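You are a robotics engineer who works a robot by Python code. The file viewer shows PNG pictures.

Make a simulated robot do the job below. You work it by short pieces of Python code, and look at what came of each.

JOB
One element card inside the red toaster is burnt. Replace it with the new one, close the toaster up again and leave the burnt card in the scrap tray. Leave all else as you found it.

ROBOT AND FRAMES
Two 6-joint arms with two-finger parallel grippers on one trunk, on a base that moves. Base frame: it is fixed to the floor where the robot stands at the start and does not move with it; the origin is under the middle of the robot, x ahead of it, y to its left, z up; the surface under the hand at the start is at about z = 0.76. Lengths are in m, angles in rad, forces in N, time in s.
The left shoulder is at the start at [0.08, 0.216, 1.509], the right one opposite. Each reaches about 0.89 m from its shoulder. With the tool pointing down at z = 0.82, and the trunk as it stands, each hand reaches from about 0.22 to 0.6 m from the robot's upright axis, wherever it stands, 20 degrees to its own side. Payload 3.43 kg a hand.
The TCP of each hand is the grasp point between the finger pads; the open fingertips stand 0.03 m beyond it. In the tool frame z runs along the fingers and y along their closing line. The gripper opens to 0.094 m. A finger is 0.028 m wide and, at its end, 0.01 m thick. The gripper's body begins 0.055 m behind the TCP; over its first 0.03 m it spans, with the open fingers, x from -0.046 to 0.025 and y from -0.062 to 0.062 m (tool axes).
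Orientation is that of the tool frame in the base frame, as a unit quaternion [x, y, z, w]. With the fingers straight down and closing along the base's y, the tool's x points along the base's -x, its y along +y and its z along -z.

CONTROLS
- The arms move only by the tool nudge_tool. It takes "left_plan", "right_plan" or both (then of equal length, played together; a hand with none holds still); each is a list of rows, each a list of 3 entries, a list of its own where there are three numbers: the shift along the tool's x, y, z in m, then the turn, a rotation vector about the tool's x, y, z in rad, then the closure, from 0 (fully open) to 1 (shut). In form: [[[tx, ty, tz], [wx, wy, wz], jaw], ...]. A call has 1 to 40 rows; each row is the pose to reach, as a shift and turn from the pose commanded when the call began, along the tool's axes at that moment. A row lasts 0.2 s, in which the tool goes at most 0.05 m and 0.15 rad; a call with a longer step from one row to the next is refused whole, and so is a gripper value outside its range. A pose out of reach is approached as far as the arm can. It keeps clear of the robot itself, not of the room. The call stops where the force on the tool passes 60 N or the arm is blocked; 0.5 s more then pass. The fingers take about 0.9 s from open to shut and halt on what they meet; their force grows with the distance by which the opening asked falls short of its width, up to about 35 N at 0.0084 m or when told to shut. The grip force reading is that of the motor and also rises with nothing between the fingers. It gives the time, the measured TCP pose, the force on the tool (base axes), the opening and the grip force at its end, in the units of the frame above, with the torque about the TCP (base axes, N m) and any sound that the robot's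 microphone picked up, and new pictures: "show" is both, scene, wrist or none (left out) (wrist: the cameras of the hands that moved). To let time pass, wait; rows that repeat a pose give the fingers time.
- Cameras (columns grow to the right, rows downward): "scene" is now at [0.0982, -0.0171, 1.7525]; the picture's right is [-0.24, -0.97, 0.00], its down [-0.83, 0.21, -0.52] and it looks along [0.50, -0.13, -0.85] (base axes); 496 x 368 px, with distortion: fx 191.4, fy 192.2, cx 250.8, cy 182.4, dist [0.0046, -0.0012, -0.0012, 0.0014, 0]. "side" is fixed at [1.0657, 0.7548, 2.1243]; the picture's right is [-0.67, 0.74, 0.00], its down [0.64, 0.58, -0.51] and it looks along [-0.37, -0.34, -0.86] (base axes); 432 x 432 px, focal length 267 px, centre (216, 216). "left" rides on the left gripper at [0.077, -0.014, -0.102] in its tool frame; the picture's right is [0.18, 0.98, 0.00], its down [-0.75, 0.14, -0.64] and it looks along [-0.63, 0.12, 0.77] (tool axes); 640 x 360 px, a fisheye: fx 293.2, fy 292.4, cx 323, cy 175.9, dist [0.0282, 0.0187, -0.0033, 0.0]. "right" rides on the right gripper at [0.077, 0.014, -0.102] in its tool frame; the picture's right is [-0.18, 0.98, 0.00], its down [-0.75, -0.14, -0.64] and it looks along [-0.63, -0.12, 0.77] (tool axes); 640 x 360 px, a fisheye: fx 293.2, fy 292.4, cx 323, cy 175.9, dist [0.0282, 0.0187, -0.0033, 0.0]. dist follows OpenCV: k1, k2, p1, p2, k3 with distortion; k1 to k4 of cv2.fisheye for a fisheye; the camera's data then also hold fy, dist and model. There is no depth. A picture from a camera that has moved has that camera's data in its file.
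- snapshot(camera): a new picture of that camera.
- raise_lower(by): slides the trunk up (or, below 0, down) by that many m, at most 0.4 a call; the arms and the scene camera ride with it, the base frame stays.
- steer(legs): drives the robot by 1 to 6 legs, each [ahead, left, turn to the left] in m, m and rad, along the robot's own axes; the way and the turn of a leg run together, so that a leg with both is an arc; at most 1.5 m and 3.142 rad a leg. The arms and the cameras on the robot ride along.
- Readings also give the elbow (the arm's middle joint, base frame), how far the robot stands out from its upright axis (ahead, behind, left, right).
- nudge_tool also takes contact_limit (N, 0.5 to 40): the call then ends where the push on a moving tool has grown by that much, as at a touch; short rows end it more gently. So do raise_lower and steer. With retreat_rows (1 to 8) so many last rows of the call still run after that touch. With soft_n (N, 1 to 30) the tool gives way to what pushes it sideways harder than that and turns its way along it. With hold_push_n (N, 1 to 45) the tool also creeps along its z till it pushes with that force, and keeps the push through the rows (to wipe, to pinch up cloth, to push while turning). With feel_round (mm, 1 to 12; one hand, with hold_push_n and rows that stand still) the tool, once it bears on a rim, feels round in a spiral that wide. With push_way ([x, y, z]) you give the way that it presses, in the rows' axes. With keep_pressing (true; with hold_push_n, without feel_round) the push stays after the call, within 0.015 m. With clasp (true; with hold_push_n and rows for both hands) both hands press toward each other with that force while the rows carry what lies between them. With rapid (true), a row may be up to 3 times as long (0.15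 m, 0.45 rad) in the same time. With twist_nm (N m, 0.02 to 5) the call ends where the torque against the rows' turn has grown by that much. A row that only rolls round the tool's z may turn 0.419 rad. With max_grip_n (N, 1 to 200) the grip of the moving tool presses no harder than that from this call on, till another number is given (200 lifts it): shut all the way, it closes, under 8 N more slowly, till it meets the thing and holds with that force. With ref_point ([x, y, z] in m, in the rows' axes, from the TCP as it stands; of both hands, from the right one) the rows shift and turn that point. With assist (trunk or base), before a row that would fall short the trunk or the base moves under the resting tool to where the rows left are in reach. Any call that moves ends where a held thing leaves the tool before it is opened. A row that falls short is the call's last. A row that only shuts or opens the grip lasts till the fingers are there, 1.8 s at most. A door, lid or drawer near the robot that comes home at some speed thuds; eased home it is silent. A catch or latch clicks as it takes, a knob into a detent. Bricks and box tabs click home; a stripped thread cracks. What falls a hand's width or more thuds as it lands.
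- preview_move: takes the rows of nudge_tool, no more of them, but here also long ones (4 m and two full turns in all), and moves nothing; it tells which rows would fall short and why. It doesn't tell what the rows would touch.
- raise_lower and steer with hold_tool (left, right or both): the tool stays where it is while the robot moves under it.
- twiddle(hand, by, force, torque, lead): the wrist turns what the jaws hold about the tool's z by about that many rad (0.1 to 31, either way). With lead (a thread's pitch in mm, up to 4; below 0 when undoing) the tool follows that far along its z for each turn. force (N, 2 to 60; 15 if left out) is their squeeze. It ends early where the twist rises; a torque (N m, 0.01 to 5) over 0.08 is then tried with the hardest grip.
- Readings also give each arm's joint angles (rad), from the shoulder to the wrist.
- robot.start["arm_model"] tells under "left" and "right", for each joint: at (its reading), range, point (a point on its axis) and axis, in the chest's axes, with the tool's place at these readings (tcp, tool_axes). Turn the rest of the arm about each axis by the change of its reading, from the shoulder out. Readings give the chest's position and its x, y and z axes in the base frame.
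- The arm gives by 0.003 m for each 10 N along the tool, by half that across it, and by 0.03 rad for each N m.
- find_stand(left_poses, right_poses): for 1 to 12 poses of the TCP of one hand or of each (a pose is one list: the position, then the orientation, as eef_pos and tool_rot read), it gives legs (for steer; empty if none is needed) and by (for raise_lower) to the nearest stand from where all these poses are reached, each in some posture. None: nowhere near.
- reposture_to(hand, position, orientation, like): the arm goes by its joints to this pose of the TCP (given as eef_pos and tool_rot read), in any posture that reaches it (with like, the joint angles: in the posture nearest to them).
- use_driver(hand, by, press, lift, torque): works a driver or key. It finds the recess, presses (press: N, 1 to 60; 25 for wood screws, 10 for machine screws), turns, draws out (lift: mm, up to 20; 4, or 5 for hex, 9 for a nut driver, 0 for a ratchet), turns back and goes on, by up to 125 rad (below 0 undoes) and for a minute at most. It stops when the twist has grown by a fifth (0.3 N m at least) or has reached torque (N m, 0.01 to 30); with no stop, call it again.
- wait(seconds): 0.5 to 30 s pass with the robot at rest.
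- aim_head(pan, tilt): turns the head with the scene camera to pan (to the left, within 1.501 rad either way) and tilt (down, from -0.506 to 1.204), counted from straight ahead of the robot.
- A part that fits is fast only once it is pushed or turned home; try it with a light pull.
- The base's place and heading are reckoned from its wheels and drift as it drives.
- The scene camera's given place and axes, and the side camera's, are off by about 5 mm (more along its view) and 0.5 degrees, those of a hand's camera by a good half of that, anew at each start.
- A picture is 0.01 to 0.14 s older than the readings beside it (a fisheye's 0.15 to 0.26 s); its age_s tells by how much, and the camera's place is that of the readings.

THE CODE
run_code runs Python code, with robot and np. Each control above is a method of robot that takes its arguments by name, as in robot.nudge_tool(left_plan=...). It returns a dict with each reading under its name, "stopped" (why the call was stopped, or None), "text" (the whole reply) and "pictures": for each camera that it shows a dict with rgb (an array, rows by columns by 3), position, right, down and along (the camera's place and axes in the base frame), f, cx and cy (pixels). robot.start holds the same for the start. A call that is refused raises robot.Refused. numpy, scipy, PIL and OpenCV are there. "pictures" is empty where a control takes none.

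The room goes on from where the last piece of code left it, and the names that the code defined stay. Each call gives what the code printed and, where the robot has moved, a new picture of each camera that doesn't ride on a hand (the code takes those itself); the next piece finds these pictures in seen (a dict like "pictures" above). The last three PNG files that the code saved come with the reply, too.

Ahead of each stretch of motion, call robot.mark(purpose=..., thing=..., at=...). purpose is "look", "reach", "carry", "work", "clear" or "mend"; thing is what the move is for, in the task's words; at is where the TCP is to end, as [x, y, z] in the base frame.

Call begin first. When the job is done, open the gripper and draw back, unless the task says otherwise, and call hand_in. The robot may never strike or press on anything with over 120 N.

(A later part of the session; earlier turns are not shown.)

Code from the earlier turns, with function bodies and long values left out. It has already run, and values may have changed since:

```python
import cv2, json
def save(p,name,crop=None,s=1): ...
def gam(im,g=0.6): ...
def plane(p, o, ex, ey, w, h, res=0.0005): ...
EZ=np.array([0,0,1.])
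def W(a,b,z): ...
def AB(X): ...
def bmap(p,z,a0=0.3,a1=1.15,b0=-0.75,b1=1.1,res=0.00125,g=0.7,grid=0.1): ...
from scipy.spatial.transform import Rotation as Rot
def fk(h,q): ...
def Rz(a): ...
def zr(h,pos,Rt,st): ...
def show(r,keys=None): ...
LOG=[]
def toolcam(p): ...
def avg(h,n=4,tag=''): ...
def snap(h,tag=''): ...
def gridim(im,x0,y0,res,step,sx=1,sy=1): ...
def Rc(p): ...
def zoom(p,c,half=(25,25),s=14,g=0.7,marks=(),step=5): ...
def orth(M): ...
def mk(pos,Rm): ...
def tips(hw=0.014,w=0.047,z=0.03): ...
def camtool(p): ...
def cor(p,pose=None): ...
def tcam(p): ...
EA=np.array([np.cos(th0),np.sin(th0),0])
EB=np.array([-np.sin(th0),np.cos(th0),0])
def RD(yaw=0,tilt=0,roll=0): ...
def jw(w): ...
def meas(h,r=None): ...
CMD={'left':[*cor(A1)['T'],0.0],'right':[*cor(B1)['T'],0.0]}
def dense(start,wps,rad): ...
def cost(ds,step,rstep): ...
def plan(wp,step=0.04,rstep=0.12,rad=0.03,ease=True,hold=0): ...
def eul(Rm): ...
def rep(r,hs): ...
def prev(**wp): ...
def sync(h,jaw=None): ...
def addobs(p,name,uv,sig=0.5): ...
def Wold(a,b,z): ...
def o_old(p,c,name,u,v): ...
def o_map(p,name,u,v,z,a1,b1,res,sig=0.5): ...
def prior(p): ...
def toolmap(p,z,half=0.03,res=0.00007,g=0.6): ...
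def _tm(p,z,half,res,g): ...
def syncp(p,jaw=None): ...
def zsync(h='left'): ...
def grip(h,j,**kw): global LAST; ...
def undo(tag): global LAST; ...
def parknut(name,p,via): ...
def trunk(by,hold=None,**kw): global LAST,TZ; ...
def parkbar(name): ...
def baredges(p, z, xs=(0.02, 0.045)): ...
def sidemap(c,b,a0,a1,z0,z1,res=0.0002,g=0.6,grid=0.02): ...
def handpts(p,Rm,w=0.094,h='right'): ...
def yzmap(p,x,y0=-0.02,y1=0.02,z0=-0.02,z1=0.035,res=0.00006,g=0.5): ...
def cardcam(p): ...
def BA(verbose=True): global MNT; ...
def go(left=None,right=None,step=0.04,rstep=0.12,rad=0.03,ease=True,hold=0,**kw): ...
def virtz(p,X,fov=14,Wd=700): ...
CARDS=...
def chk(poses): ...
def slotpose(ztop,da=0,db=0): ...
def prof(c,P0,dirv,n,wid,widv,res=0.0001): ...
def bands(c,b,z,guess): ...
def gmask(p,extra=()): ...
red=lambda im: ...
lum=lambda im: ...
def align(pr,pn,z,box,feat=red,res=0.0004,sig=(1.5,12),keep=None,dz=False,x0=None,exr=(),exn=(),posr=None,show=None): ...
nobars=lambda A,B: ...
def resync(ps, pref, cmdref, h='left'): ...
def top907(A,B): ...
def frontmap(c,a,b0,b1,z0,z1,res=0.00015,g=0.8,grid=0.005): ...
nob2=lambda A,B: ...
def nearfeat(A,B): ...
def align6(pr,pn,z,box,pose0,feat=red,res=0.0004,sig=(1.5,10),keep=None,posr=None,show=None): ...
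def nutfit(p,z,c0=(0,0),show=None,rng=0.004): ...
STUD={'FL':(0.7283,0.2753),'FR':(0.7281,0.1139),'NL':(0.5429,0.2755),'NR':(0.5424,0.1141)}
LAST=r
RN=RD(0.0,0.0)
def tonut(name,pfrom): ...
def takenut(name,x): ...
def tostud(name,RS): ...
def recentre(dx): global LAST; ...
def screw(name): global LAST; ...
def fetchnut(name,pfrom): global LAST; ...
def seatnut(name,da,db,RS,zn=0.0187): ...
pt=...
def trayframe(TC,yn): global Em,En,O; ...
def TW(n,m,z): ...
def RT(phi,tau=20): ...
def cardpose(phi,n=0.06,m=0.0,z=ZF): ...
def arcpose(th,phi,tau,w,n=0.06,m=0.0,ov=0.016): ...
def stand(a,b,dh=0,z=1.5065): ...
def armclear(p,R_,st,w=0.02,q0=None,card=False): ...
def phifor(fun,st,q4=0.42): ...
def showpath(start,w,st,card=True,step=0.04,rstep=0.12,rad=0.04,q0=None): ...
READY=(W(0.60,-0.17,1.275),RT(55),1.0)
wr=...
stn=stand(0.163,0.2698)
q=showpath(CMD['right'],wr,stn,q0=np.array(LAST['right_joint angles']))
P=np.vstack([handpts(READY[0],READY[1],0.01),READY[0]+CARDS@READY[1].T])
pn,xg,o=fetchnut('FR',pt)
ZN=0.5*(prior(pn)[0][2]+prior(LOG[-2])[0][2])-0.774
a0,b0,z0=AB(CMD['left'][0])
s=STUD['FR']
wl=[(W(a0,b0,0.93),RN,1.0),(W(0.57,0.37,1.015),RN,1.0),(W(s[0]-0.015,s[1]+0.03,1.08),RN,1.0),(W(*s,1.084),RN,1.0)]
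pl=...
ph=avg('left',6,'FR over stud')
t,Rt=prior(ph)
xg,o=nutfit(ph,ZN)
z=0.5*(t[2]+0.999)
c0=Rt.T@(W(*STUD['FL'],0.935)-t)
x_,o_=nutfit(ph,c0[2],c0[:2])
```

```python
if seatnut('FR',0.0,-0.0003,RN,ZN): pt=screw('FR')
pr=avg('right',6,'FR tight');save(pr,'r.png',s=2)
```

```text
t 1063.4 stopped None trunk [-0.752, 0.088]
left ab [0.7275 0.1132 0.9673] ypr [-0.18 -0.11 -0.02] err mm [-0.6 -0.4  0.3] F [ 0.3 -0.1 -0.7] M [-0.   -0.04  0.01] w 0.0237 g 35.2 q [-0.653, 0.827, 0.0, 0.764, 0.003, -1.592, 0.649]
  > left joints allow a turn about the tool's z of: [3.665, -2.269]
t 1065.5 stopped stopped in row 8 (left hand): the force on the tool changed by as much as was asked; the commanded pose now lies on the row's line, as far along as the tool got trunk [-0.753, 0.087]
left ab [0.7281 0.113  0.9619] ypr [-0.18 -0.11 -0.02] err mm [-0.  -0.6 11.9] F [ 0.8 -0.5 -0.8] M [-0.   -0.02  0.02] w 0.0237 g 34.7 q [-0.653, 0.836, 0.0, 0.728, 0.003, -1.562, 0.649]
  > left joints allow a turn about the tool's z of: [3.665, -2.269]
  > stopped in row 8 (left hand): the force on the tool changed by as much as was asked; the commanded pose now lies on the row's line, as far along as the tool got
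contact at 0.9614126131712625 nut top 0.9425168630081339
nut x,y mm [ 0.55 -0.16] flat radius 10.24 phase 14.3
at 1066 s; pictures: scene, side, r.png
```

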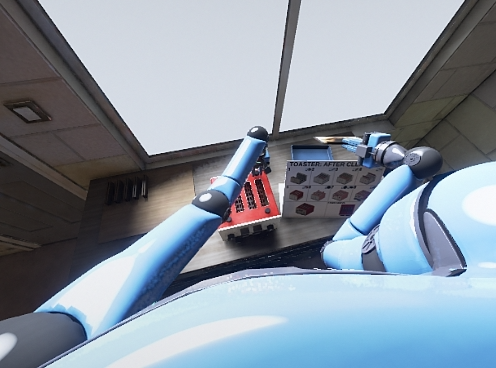

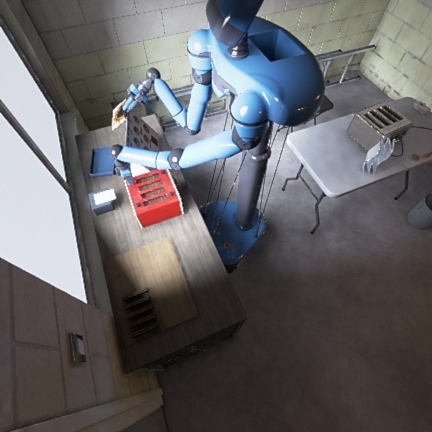

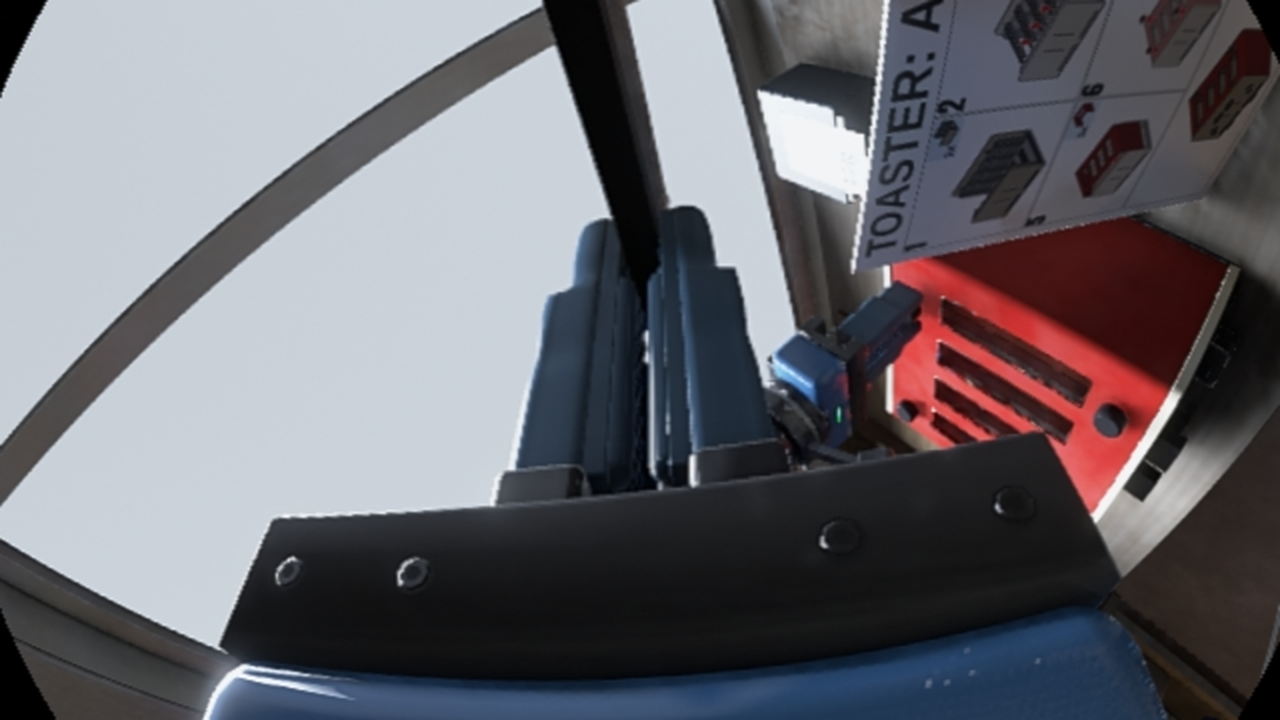

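```python
pd=avg('left',6,'FR touched');t,Rt=prior(pd);print(AB(t),eul(Rt))
ps=align(ph,pd,0.9185,(0.63,0.752,0.075,0.32),dz=True,exr=(),show='s.png',keep=lambda A,B:np.hypot(A-0.728,B-0.275)>0.03)
tp,Rp=prior(ph);stud=tp+Rp@np.array([0.0007,-0.0005,0.0735]);print('stud',AB(stud))
xg,o=nutfit(pd,ZN);print('nut',AB(ps[0]+ps[1]@np.array([xg[0]*1e-3,xg[1]*1e-3,ZN])))
save(pd,'l.png',s=2)
```

```text
[0.72774839 0.11292041 0.96141261] [-0.16 -0.1  -0.12]
x [-0.99  1.63  0.15 -0.51] rms 0.78 new [0.72676 0.11455 0.9609 ] [-0.08 -0.1  -0.12] minus ref mm [ -0.83   0.2  -39.31] dyaw 0.08
stud [0.72676086 0.11370579 0.92671988]
nut x,y mm [ 0.55 -0.16] flat radius 10.24 phase 14.3
nut [0.72617345 0.11435397 0.94201027]
at 1066 s; pictures: s.png, l.png
```

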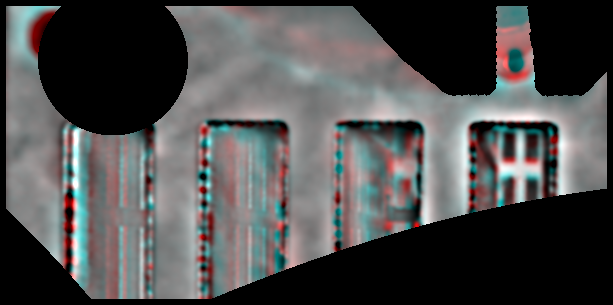

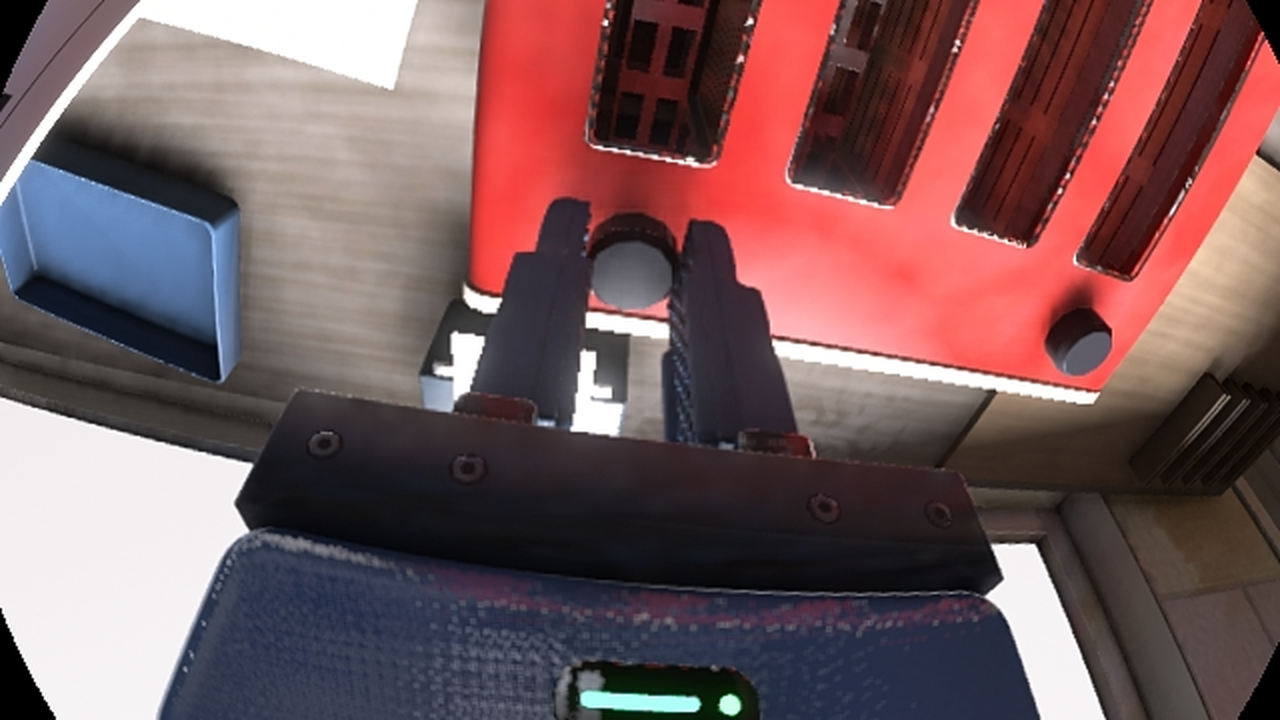

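```python
a0,b0,z0=AB(CMD['left'][0])
r=go(left=[(W(a0+0.0003,b0-0.0002,z0-0.0005),RN,1.0),(W(a0+0.0003,b0-0.0002,0.954),RN,1.0)],step=0.0008,rad=0.0001,ease=False,contact_limit=2.5)
z=zsync();print('contact at',z,'nut top',z-ZN)
pd=avg('left',3,'FR on stud');nutfit(pd,ZN)
if bool(r['stopped']) and 0.9372<z-ZN<0.9408 and np.hypot(*r['left_ft_force'][:2])<4: pt=screw('FR')
pr=avg('right',6,'FR tight');save(pr,'r.png',s=2)
```

```text
t 1066.6 stopped stopped in row 3 (left hand): the force on the tool changed by as much as was asked; the commanded pose now lies on the row's line, as far along as the tool got trunk [-0.753, 0.087]
left ab [0.7278 0.1137 0.9604] ypr [-0.18 -0.11 -0.02] err mm [-0.6  0.3  6.4] F [ 0.7  0.7 -0.5] M [ 0.01 -0.02  0.  ] w 0.0237 g 34.6 q [-0.653, 0.838, 0.0, 0.723, 0.003, -1.56, 0.649]
  > left joints allow a turn about the tool's z of: [3.665, -2.269]
  > stopped in row 3 (left hand): the force on the tool changed by as much as was asked; the commanded pose now lies on the row's line, as far along as the tool got
contact at 0.9605056348608492 nut top 0.9416098846977206
nut x,y mm [ 0.55 -0.15] flat radius 10.24 phase 14.1
at 1067 s; pictures: scene, side, r.png
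```

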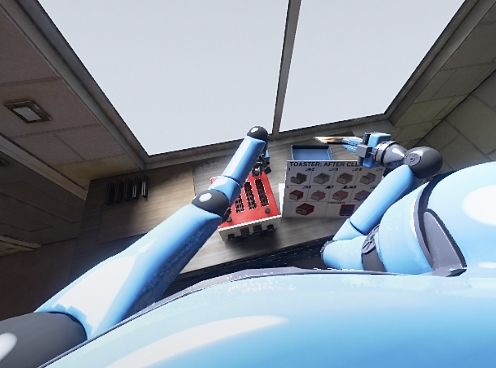

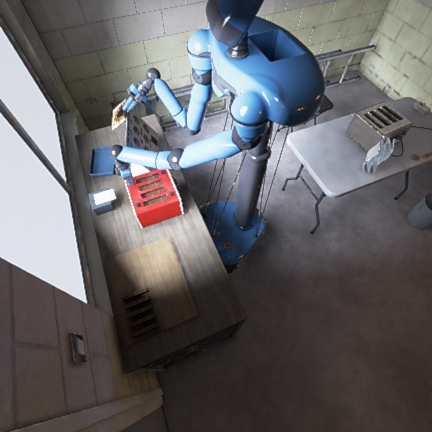

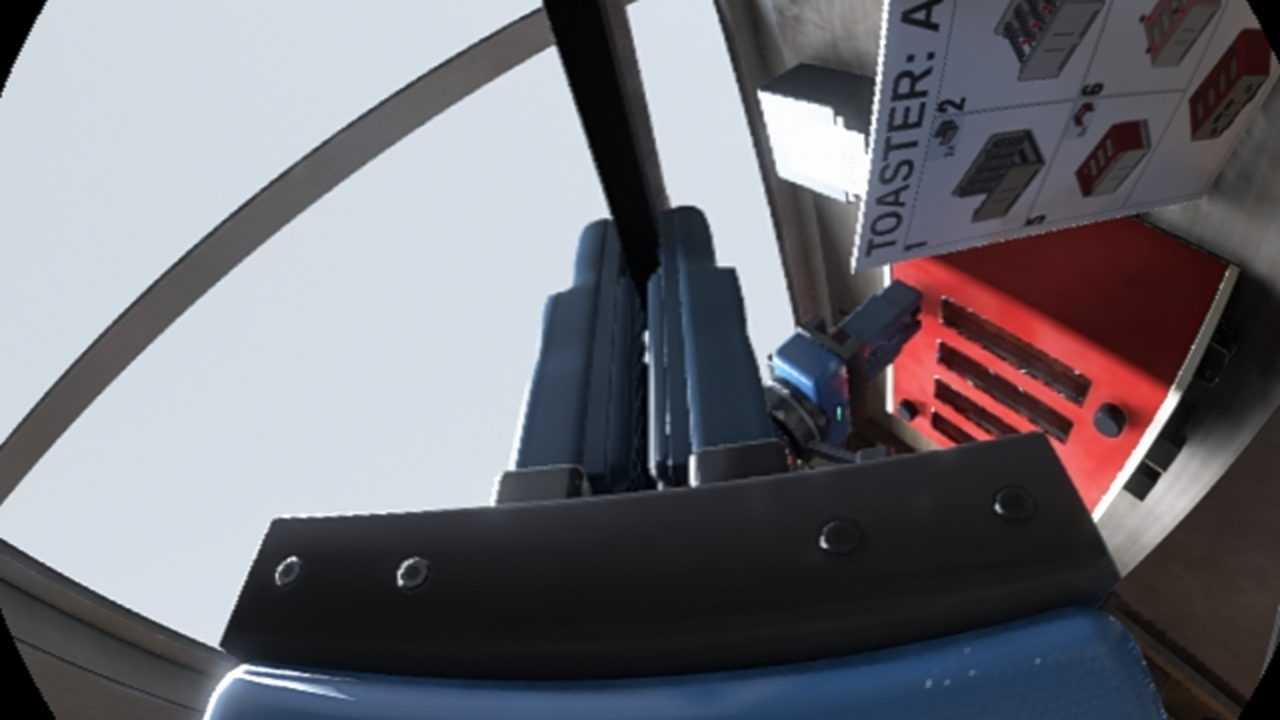

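```python
a0,b0,z0=AB(CMD['left'][0])
r=go(left=[(W(a0+0.0006,b0+0.0001,z0),RN,1.0),(W(a0+0.0006,b0+0.0001,0.954),RN,1.0)],step=0.0008,rad=0.0001,ease=False,contact_limit=5)
z=zsync();print('contact at',z,'nut top',z-ZN)
pd=avg('left',3,'FR on stud');nutfit(pd,ZN)
ps=align(ph,pd,0.9185,(0.63,0.752,0.075,0.32),dz=True,keep=lambda A,B:np.hypot(A-0.728,B-0.275)>0.03)
if bool(r['stopped']) and 0.9372<z-ZN<0.9408 and np.hypot(*r['left_ft_force'][:2])<4: pt=screw('FR')
pr=avg('right',6,'FR tight');save(pr,'r.png',s=2)
```

```text
t 1068.1 stopped stopped in row 5 (left hand): the force on the tool changed by as much as was asked; the commanded pose now lies on the row's line, as far along as the tool got trunk [-0.753, 0.087]
left ab [0.7284 0.1137 0.9583] ypr [-0.18 -0.11 -0.02] err mm [-0.6  0.2  4.3] F [-0.  -0.4 -0.6] M [0.03 0.03 0.  ] w 0.0237 g 35.0 q [-0.651, 0.841, 0.0, 0.707, 0.003, -1.548, 0.648]
  > left joints allow a turn about the tool's z of: [3.665, -2.269]
  > stopped in row 5 (left hand): the force on the tool changed by as much as was asked; the commanded pose now lies on the row's line, as far along as the tool got
contact at 0.9580249780061454 nut top 0.9391292278430168
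nut x,y mm [ 0.85 -0.19] flat radius 10.08 phase 16.0
x [-0.36  0.46 -0.14 -0.76] rms 0.81 new [0.72823 0.11433 0.95726] [-0.22 -0.11 -0.04] minus ref mm [ 6.400e-01 -2.000e-02 -4.296e+01] dyaw -0.06
t 1127.4 stopped None trunk [-0.753, 0.087]
left ab [0.7278 0.113  0.9546] ypr [169.47   0.47  -0.33] err mm [-1.2 -0.5 -3.4] F [ 0.  -0.1  0.3] M [-0.02  0.01 -0.01] w 0.0383 g 0.1 q [-0.654, 0.857, 0.0, 0.667, -0.002, -1.534, -2.669]
  > fingers rolled: 19.024
  > strokes: 7
[0.72800556 0.1126763  0.95467054] [169.61   0.5   -0.33]
nut x,y mm [-0.41 -0.48] flat radius 10.27 phase 15.7
t 1187.4 stopped the twist at the wrist rose to the torque asked for trunk [-0.753, 0.087]
left ab [0.7252 0.1144 0.951 ] ypr [-162.22   -0.2    -0.47] err mm [-3.8  0.9 -7. ] F [1.  0.7 1.5] M [-0.03 -0.    0.02] w 0.058 g 0.0 q [-0.656, 0.834, 0.0, 0.698, -0.005, -1.538, -2.175]
  > fingers rolled: 8.186
  > strokes: 6
  > stopped: the twist at the wrist rose to the torque asked for
[0.72575375 0.11460963 0.95088409] [-1.6218e+02 -1.5000e-01 -4.5000e-01]
nut x,y mm [ 0.14 -0.03] flat radius 10.23 phase 22.1
total 27.21 at the tight height:
nut x,y mm [ 1.95 -0.29] flat radius 9.99 phase 22.2
at 1187 s; pictures: scene, side, s.png, l.png, r.png
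```

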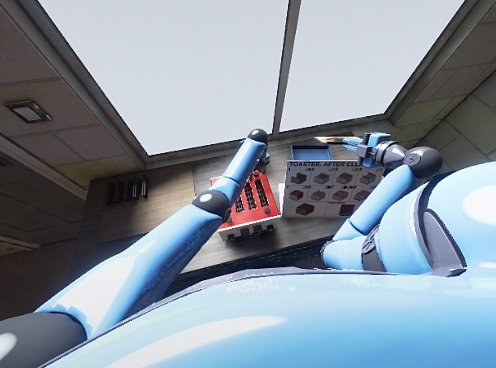

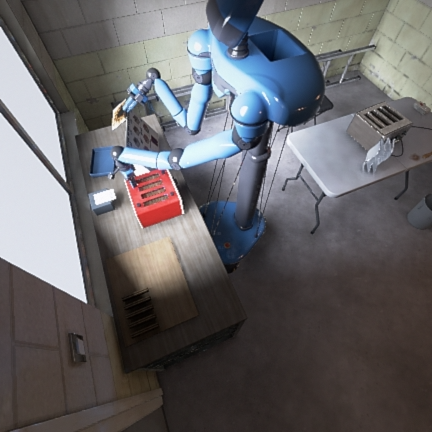

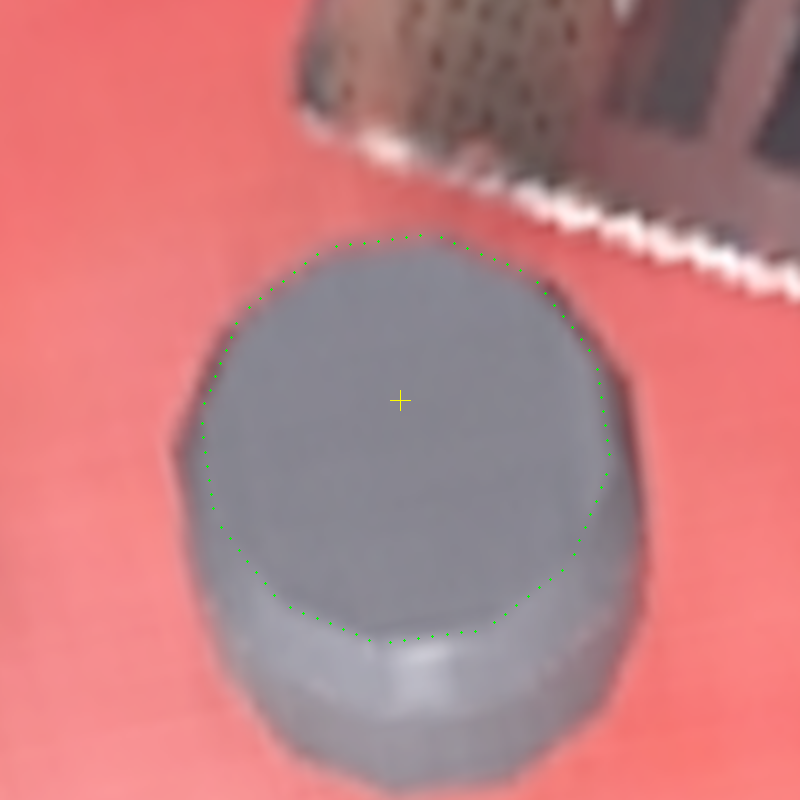

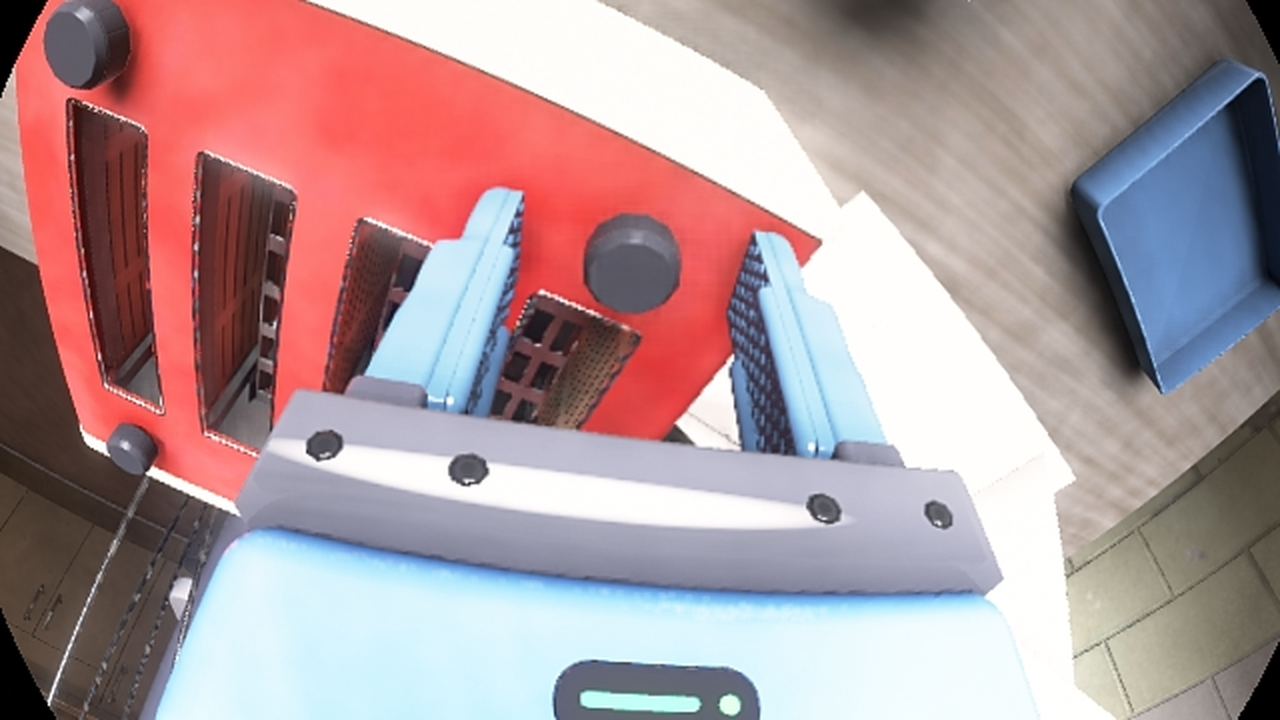

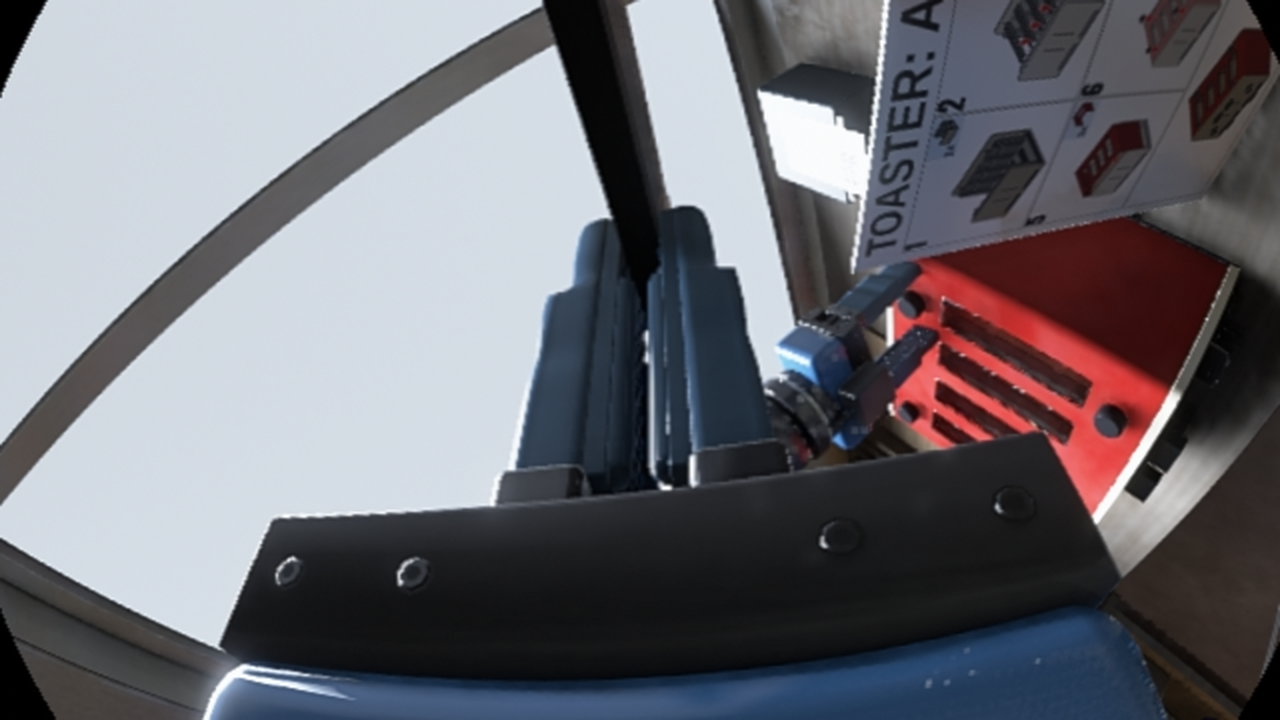

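```python
def traymap(c,z,res=0.0004,g=0.8,hn=0.11,hm=0.15):
    im=gam(plane(c,TW(hn,hm,z),-Em,-En,2*hm,2*hn,res),g).copy()
    for k in np.arange(-0.14,0.141,0.02):
        i=int(round((hm-k)/res));j=int(round((hn-k)/res))
        if 0<=i<im.shape[1]: im[::5,i]=(255,255,0) if abs(k)<1e-6 else (0,255,0);cv2.putText(im,'%d'%round(k*1e3),(i+2,12),0,0.4,(255,255,0),1)
        if 0<=j<im.shape[0]: im[j,::5]=(255,255,0) if abs(k)<1e-6 else (0,255,0);cv2.putText(im,'%d'%round(k*1e3),(2,j-2),0,0.4,(255,255,0),1)
    return im
save(np.vstack([np.hstack([traymap(cor(pl),0.792),traymap(cor(pd),0.792)]),np.hstack([traymap(cor(pt),0.792),traymap(cor(pl),0.762)])]),'s.png')
syncp(pt,jw(pt['w']));a0,b0,z0=AB(CMD['left'][0]);y0=eul(CMD['left'][1])[0];print(y0)
wl=[(W(a0,b0,0.995),RD(y0),jw(0.058)),(W(0.69,0.30,1.02),RD(-95,8),jw(0.07)),(W(0.58,0.54,1.05),RD(-30,25),jw(0.085)),(W(0.48,0.66,1.06),RD(0,38),0.0)]
P1=(TW(-0.16,-0.03,1.19),RT(58),1.0)
prev(left=wl,right=[P1])
for db in (0,-0.09,-0.18,-0.27,-0.36):
    r_=armclear(P1[0],P1[1],stand(0.163,0.2698+db,0,1.5065-0.085),0.01,np.array(LAST['right_joint angles']),True);print(db,np.round(r_[0],2),np.round(r_[1:],3))
```

```text
-162.18
27 rows left hand would fall short: row 11, 12, 13, 14, 15, 16, 17, 25, 26, 27 (row 11: joint 5 at its end (1 is at the shoulder); short by 0.01 m and 0.052 rad; no clear posture reaches the last pose from here; it does with the base -0.071 m ahead and 0.071 to the left; it does with the tool turned by [-0.192, 0.087, -0.157] rad about the base axes; with assist the robot looks for a place from which the rows are in reach)
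0 [ 0.86  0.42  0.    1.89  0.83 -1.57 -2.04] [0.    0.254 0.207 0.136]
-0.09 [ 0.71  0.28  0.    2.12  0.72 -1.56 -1.9 ] [0.    0.248 0.207 0.136]
-0.18 [ 0.49  0.16  0.    2.29  0.55 -1.52 -1.75] [0.    0.246 0.207 0.136]
-0.27 [ 0.22  0.09  0.    2.39  0.33 -1.47 -1.59] [0.    0.245 0.207 0.136]
-0.36 [-0.09  0.08  0.    2.41  0.06 -1.44 -1.4 ] [0.    0.24  0.207 0.136]
at 1187 s; pictures: scene, side, s.png
```

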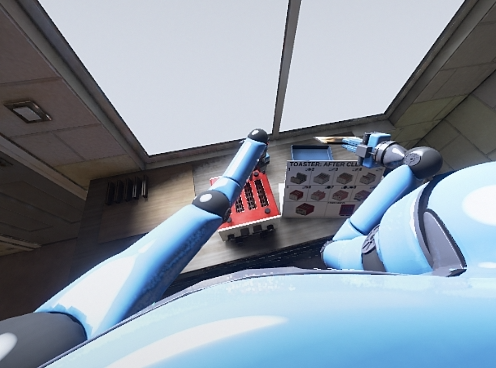

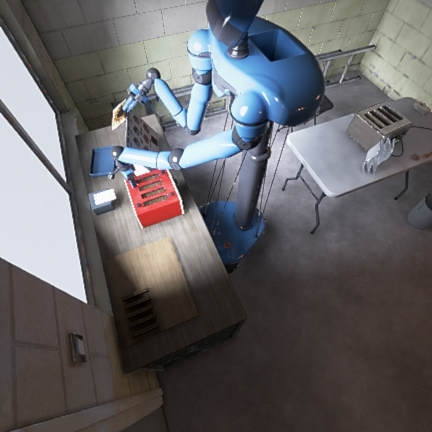

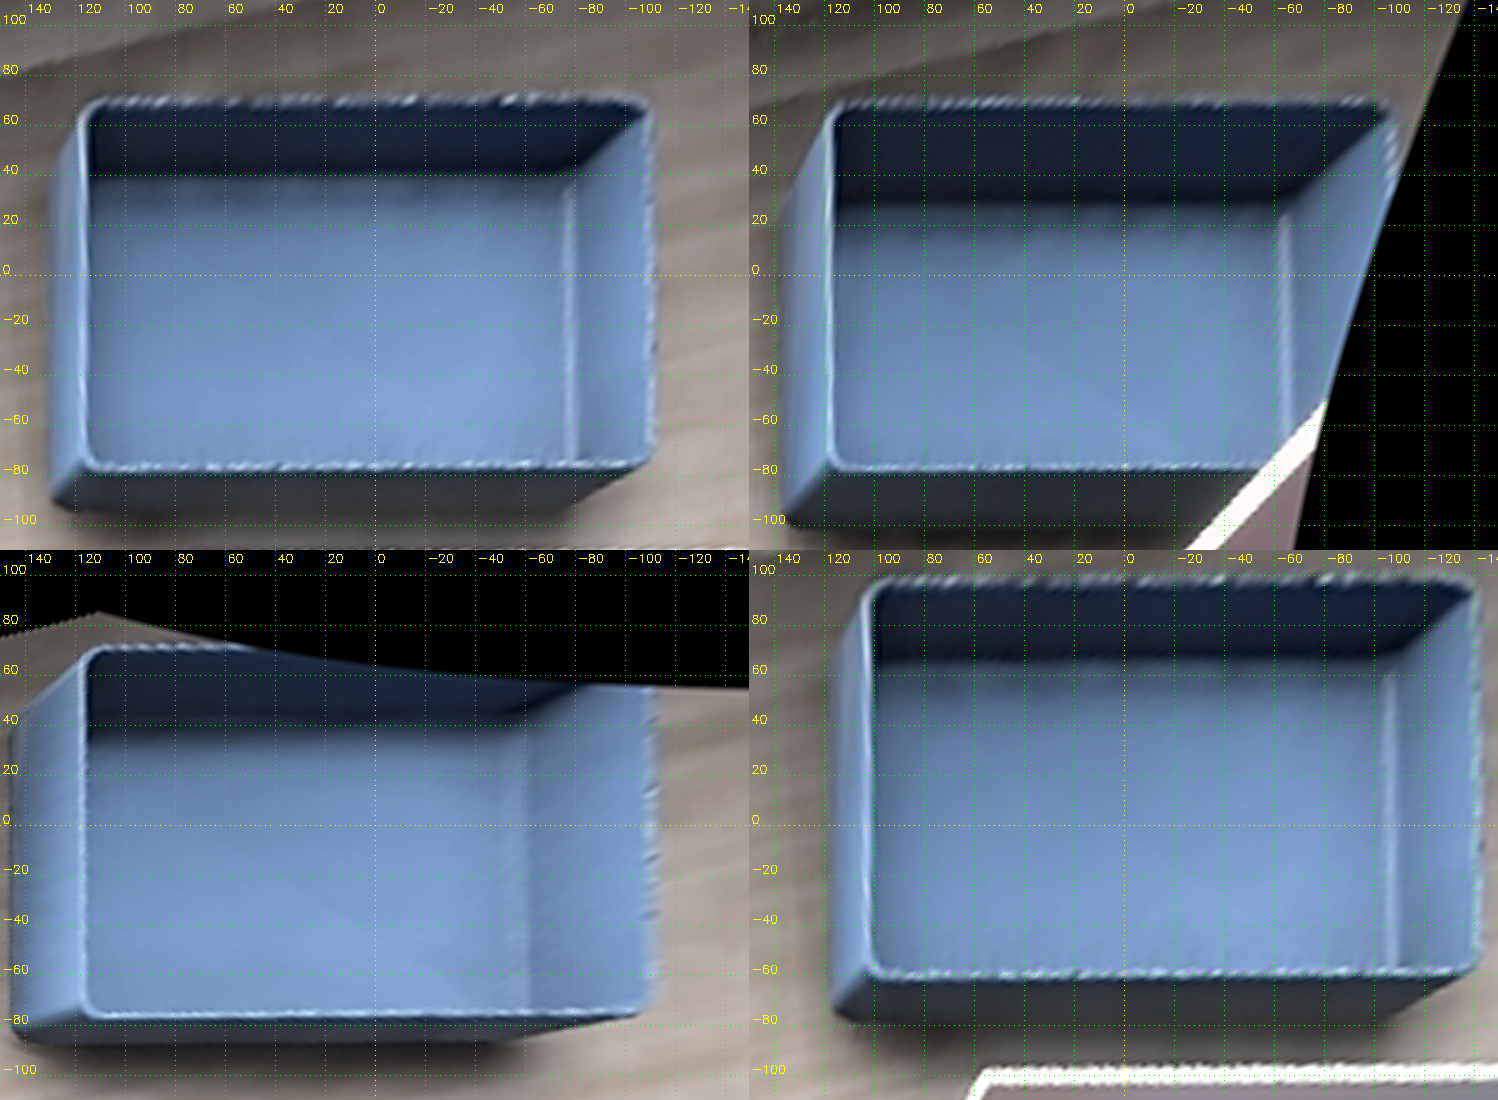

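```python
TC=AB(TW(-0.003,0.0035,0))[:2];yn=np.radians(-14.1);trayframe(TC,yn);print(TC)
def RL(yaw,lean): return Rot.from_rotvec(-np.radians(lean)*EB).as_matrix()@RD(yaw)
wl=[(W(a0,b0,0.995),RD(y0),jw(0.058)),(W(0.71,0.28,1.02),RL(-100,16),jw(0.07)),(W(0.62,0.50,1.05),RL(-40,36),jw(0.085)),(W(0.53,0.62,1.06),RL(0,45),0.0)]
P1=(TW(-0.16,-0.03,1.19),RT(58),1.0)
prev(left=wl,right=[P1])
robot.mark(purpose='clear',thing='closed toaster',at=W(0.53,0.62,1.06).tolist())
go(left=wl,right=[P1],step=0.04,rstep=0.13,rad=0.025,hold=1)
pl2=avg('left',6,'closed');save(pl2,'l.png',s=2)
pr=avg('right',6,'over board');save(pr,'r.png',s=2)
```

```text
[ 0.86545745 -0.25886745]
27 rows left hand would fall short: row 25, 26, 27 (row 25: the arm would meet the robot's body; short by 0.02 m and 0.087 rad; no clear posture reaches the last pose from here; it does with the base -0.071 m ahead and 0.071 to the left; it does with the tool turned by [-0.175, 0.087, -0.192] rad about the base axes; with assist the robot looks for a place from which the rows are in reach)
Traceback (most recent call last):
  File "code128", line 7, in <module>
    go(left=wl,right=[P1],step=0.04,rstep=0.13,rad=0.025,hold=1)
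    ~~^^^^^^^^^^^^^^^^^^^^^^^^^^^^^^^^^^^^^^^^^^^^^^^^^^^^^^^^^^
  File "code56", line 7, in go
    if 'every row is in reach' not in t or 'short' in t: raise RuntimeError(t)
                                                         ^^^^^^^^^^^^^^^^^^^^^
RuntimeError: left hand would fall short: row 24, 25, 26, 27 (row 24: the arm would meet the robot's body; short by 0.019 m and 0.087 rad; no clear posture reaches the last pose from here; it does with the base -0.071 m ahead and 0.071 to the left; it does with the tool turned by [-0.175, 0.087, -0.192] rad about the base axes; with assist the robot looks for a place from which the rows are in reach)
at 1187 s; pictures: scene, side
```

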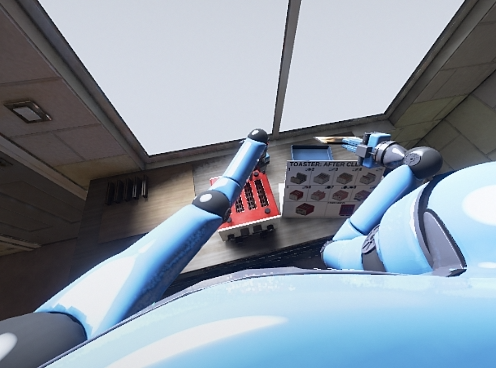

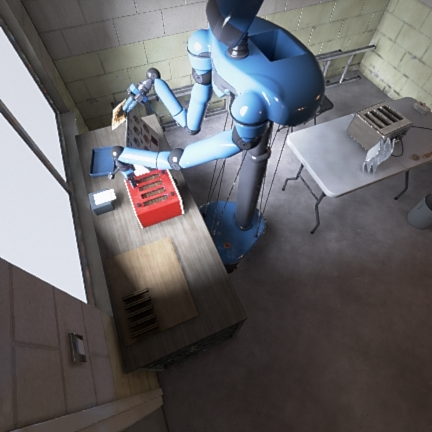

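```python
wl=[(W(a0,b0,0.995),RD(y0),jw(0.058)),(W(0.71,0.28,1.02),RL(-100,16),jw(0.07)),(W(0.65,0.48,1.05),RL(-40,33),jw(0.085)),(W(0.60,0.60,1.06),RL(0,38),0.0)]
prev(left=wl,right=[P1])
robot.mark(purpose='clear',thing='closed toaster',at=W(0.60,0.60,1.06).tolist())
go(left=wl,right=[P1],step=0.04,rstep=0.13,rad=0.025,hold=1)
pl2=avg('left',6,'closed');save(pl2,'l.png',s=2)
pr=avg('right',6,'over board');save(pr,'r.png',s=2)
```

```text
27 rows every row is in reach
t 1192.9 stopped None trunk [-0.753, 0.087]
left ab [0.6013 0.6001 1.0611] ypr [-4.100e-01  3.807e+01 -3.000e-02] err mm [1.3 0.1 1.1] F [-0.2 -0.2  0.3] M [ 0.01 -0.03  0.01] w 0.094 g 0.1 q [0.463, -0.141, 0.0, 2.368, 0.283, -1.614, -0.367]
right ab [ 0.7036 -0.2516  1.1886] ypr [ 92.8   10.08 -59.23] err mm [ 0.6 -2.7 -1.4] F [ 0.2  0.1 -0.4] M [-0.01  0.05 -0.01] w 0.0066 g 34.9 q [0.86, 0.41, 0.0, 1.902, 0.822, -1.574, -2.042]
  > left joints allow a turn about the tool's z of: [2.618, -3.316]
  > right joints allow a turn about the tool's z of: [4.887, -0.873]
at 1193 s; pictures: scene, side, l.png, r.png
```

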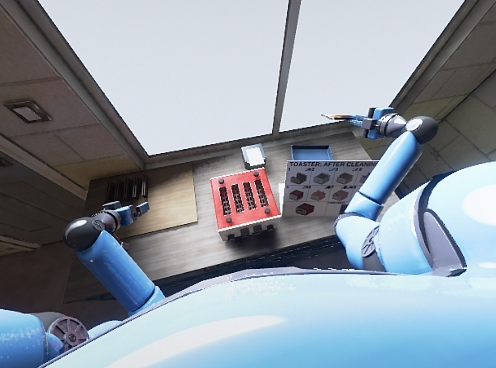

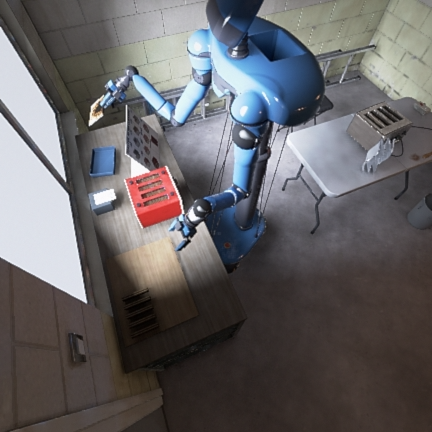

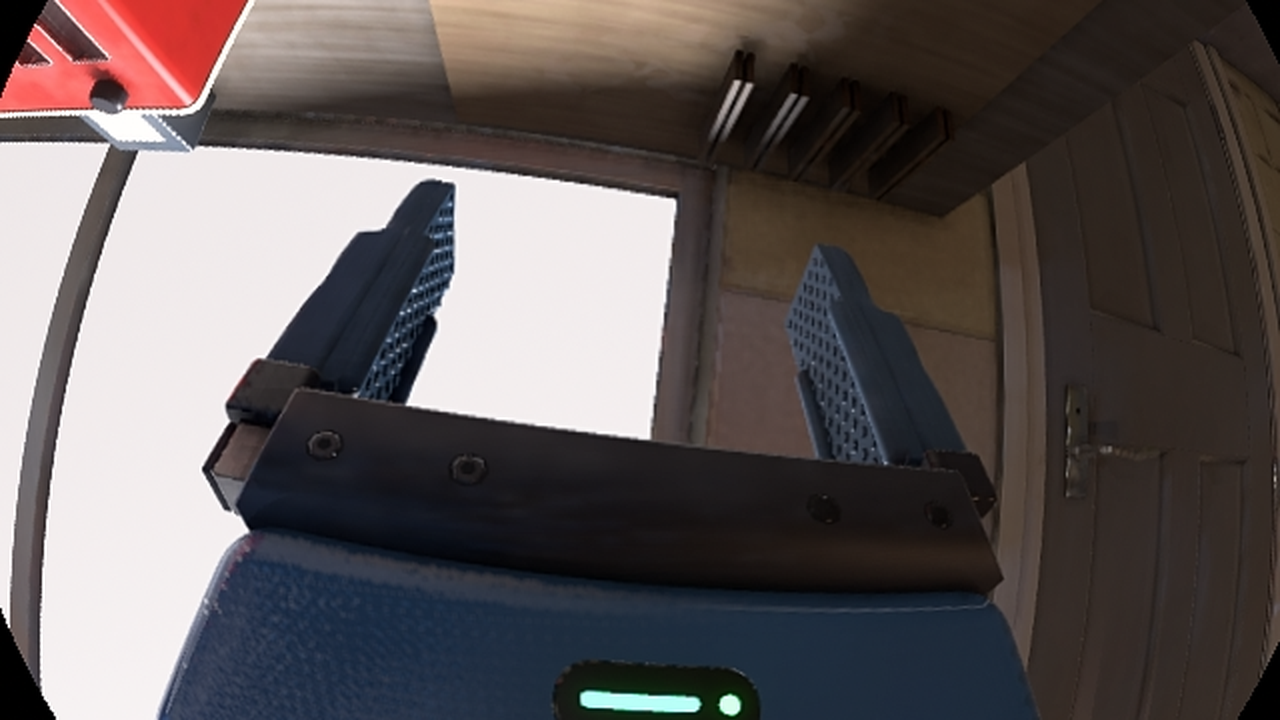

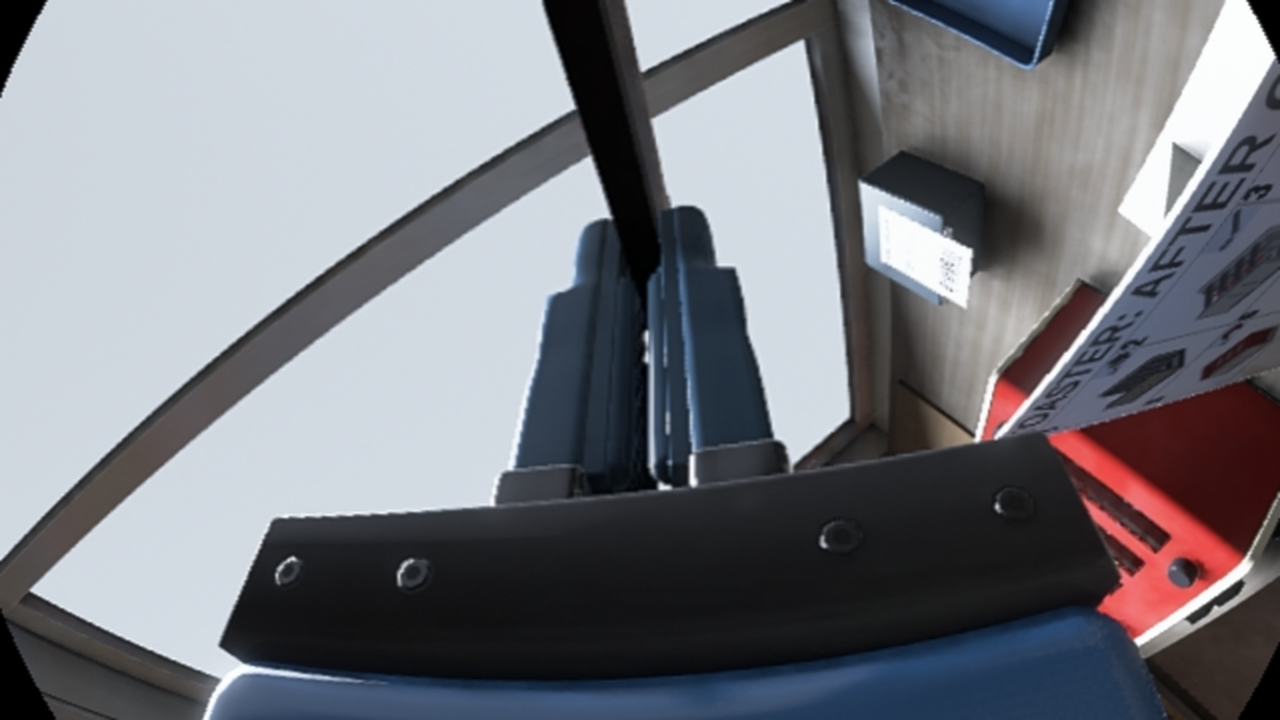

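```python
sd=avg('side',6,'before drive')
def foot(im,a1,b1,res):
    for b in (0.27,-0.09):
        P=np.array([[(b1-(b+y))/res,(a1-(0.163+x))/res] for x,y in((0.22,0.30),(0.22,-0.30),(-0.40,-0.30),(-0.40,0.30))],np.int32);cv2.polylines(im,[P],True,(255,0,0),1)
    return im
A=foot(bmap(sd,0.0,-1.0,0.7,-1.2,0.7,0.002,0.7,0.2),0.7,0.7,0.002);B=foot(bmap(sd,0.45,-1.0,0.7,-1.2,0.7,0.002,0.7,0.2),0.7,0.7,0.002)
save(np.hstack([A,B]),'s.png')
q=[q for q in LOG if q['tag']=='far bar over studs' and q['h']=='left'][-1]
q2=[q for q in LOG if q['tag']=='near bar over studs' and q['h']=='left'][-1]
save(np.hstack([foot(bmap(cor(x),0.0,-1.0,0.7,-1.2,0.7,0.002,0.8,0.2),0.7,0.7,0.002) for x in (q,q2)]),'l.png')
```

```text
at 1193 s; pictures: s.png, l.png
```

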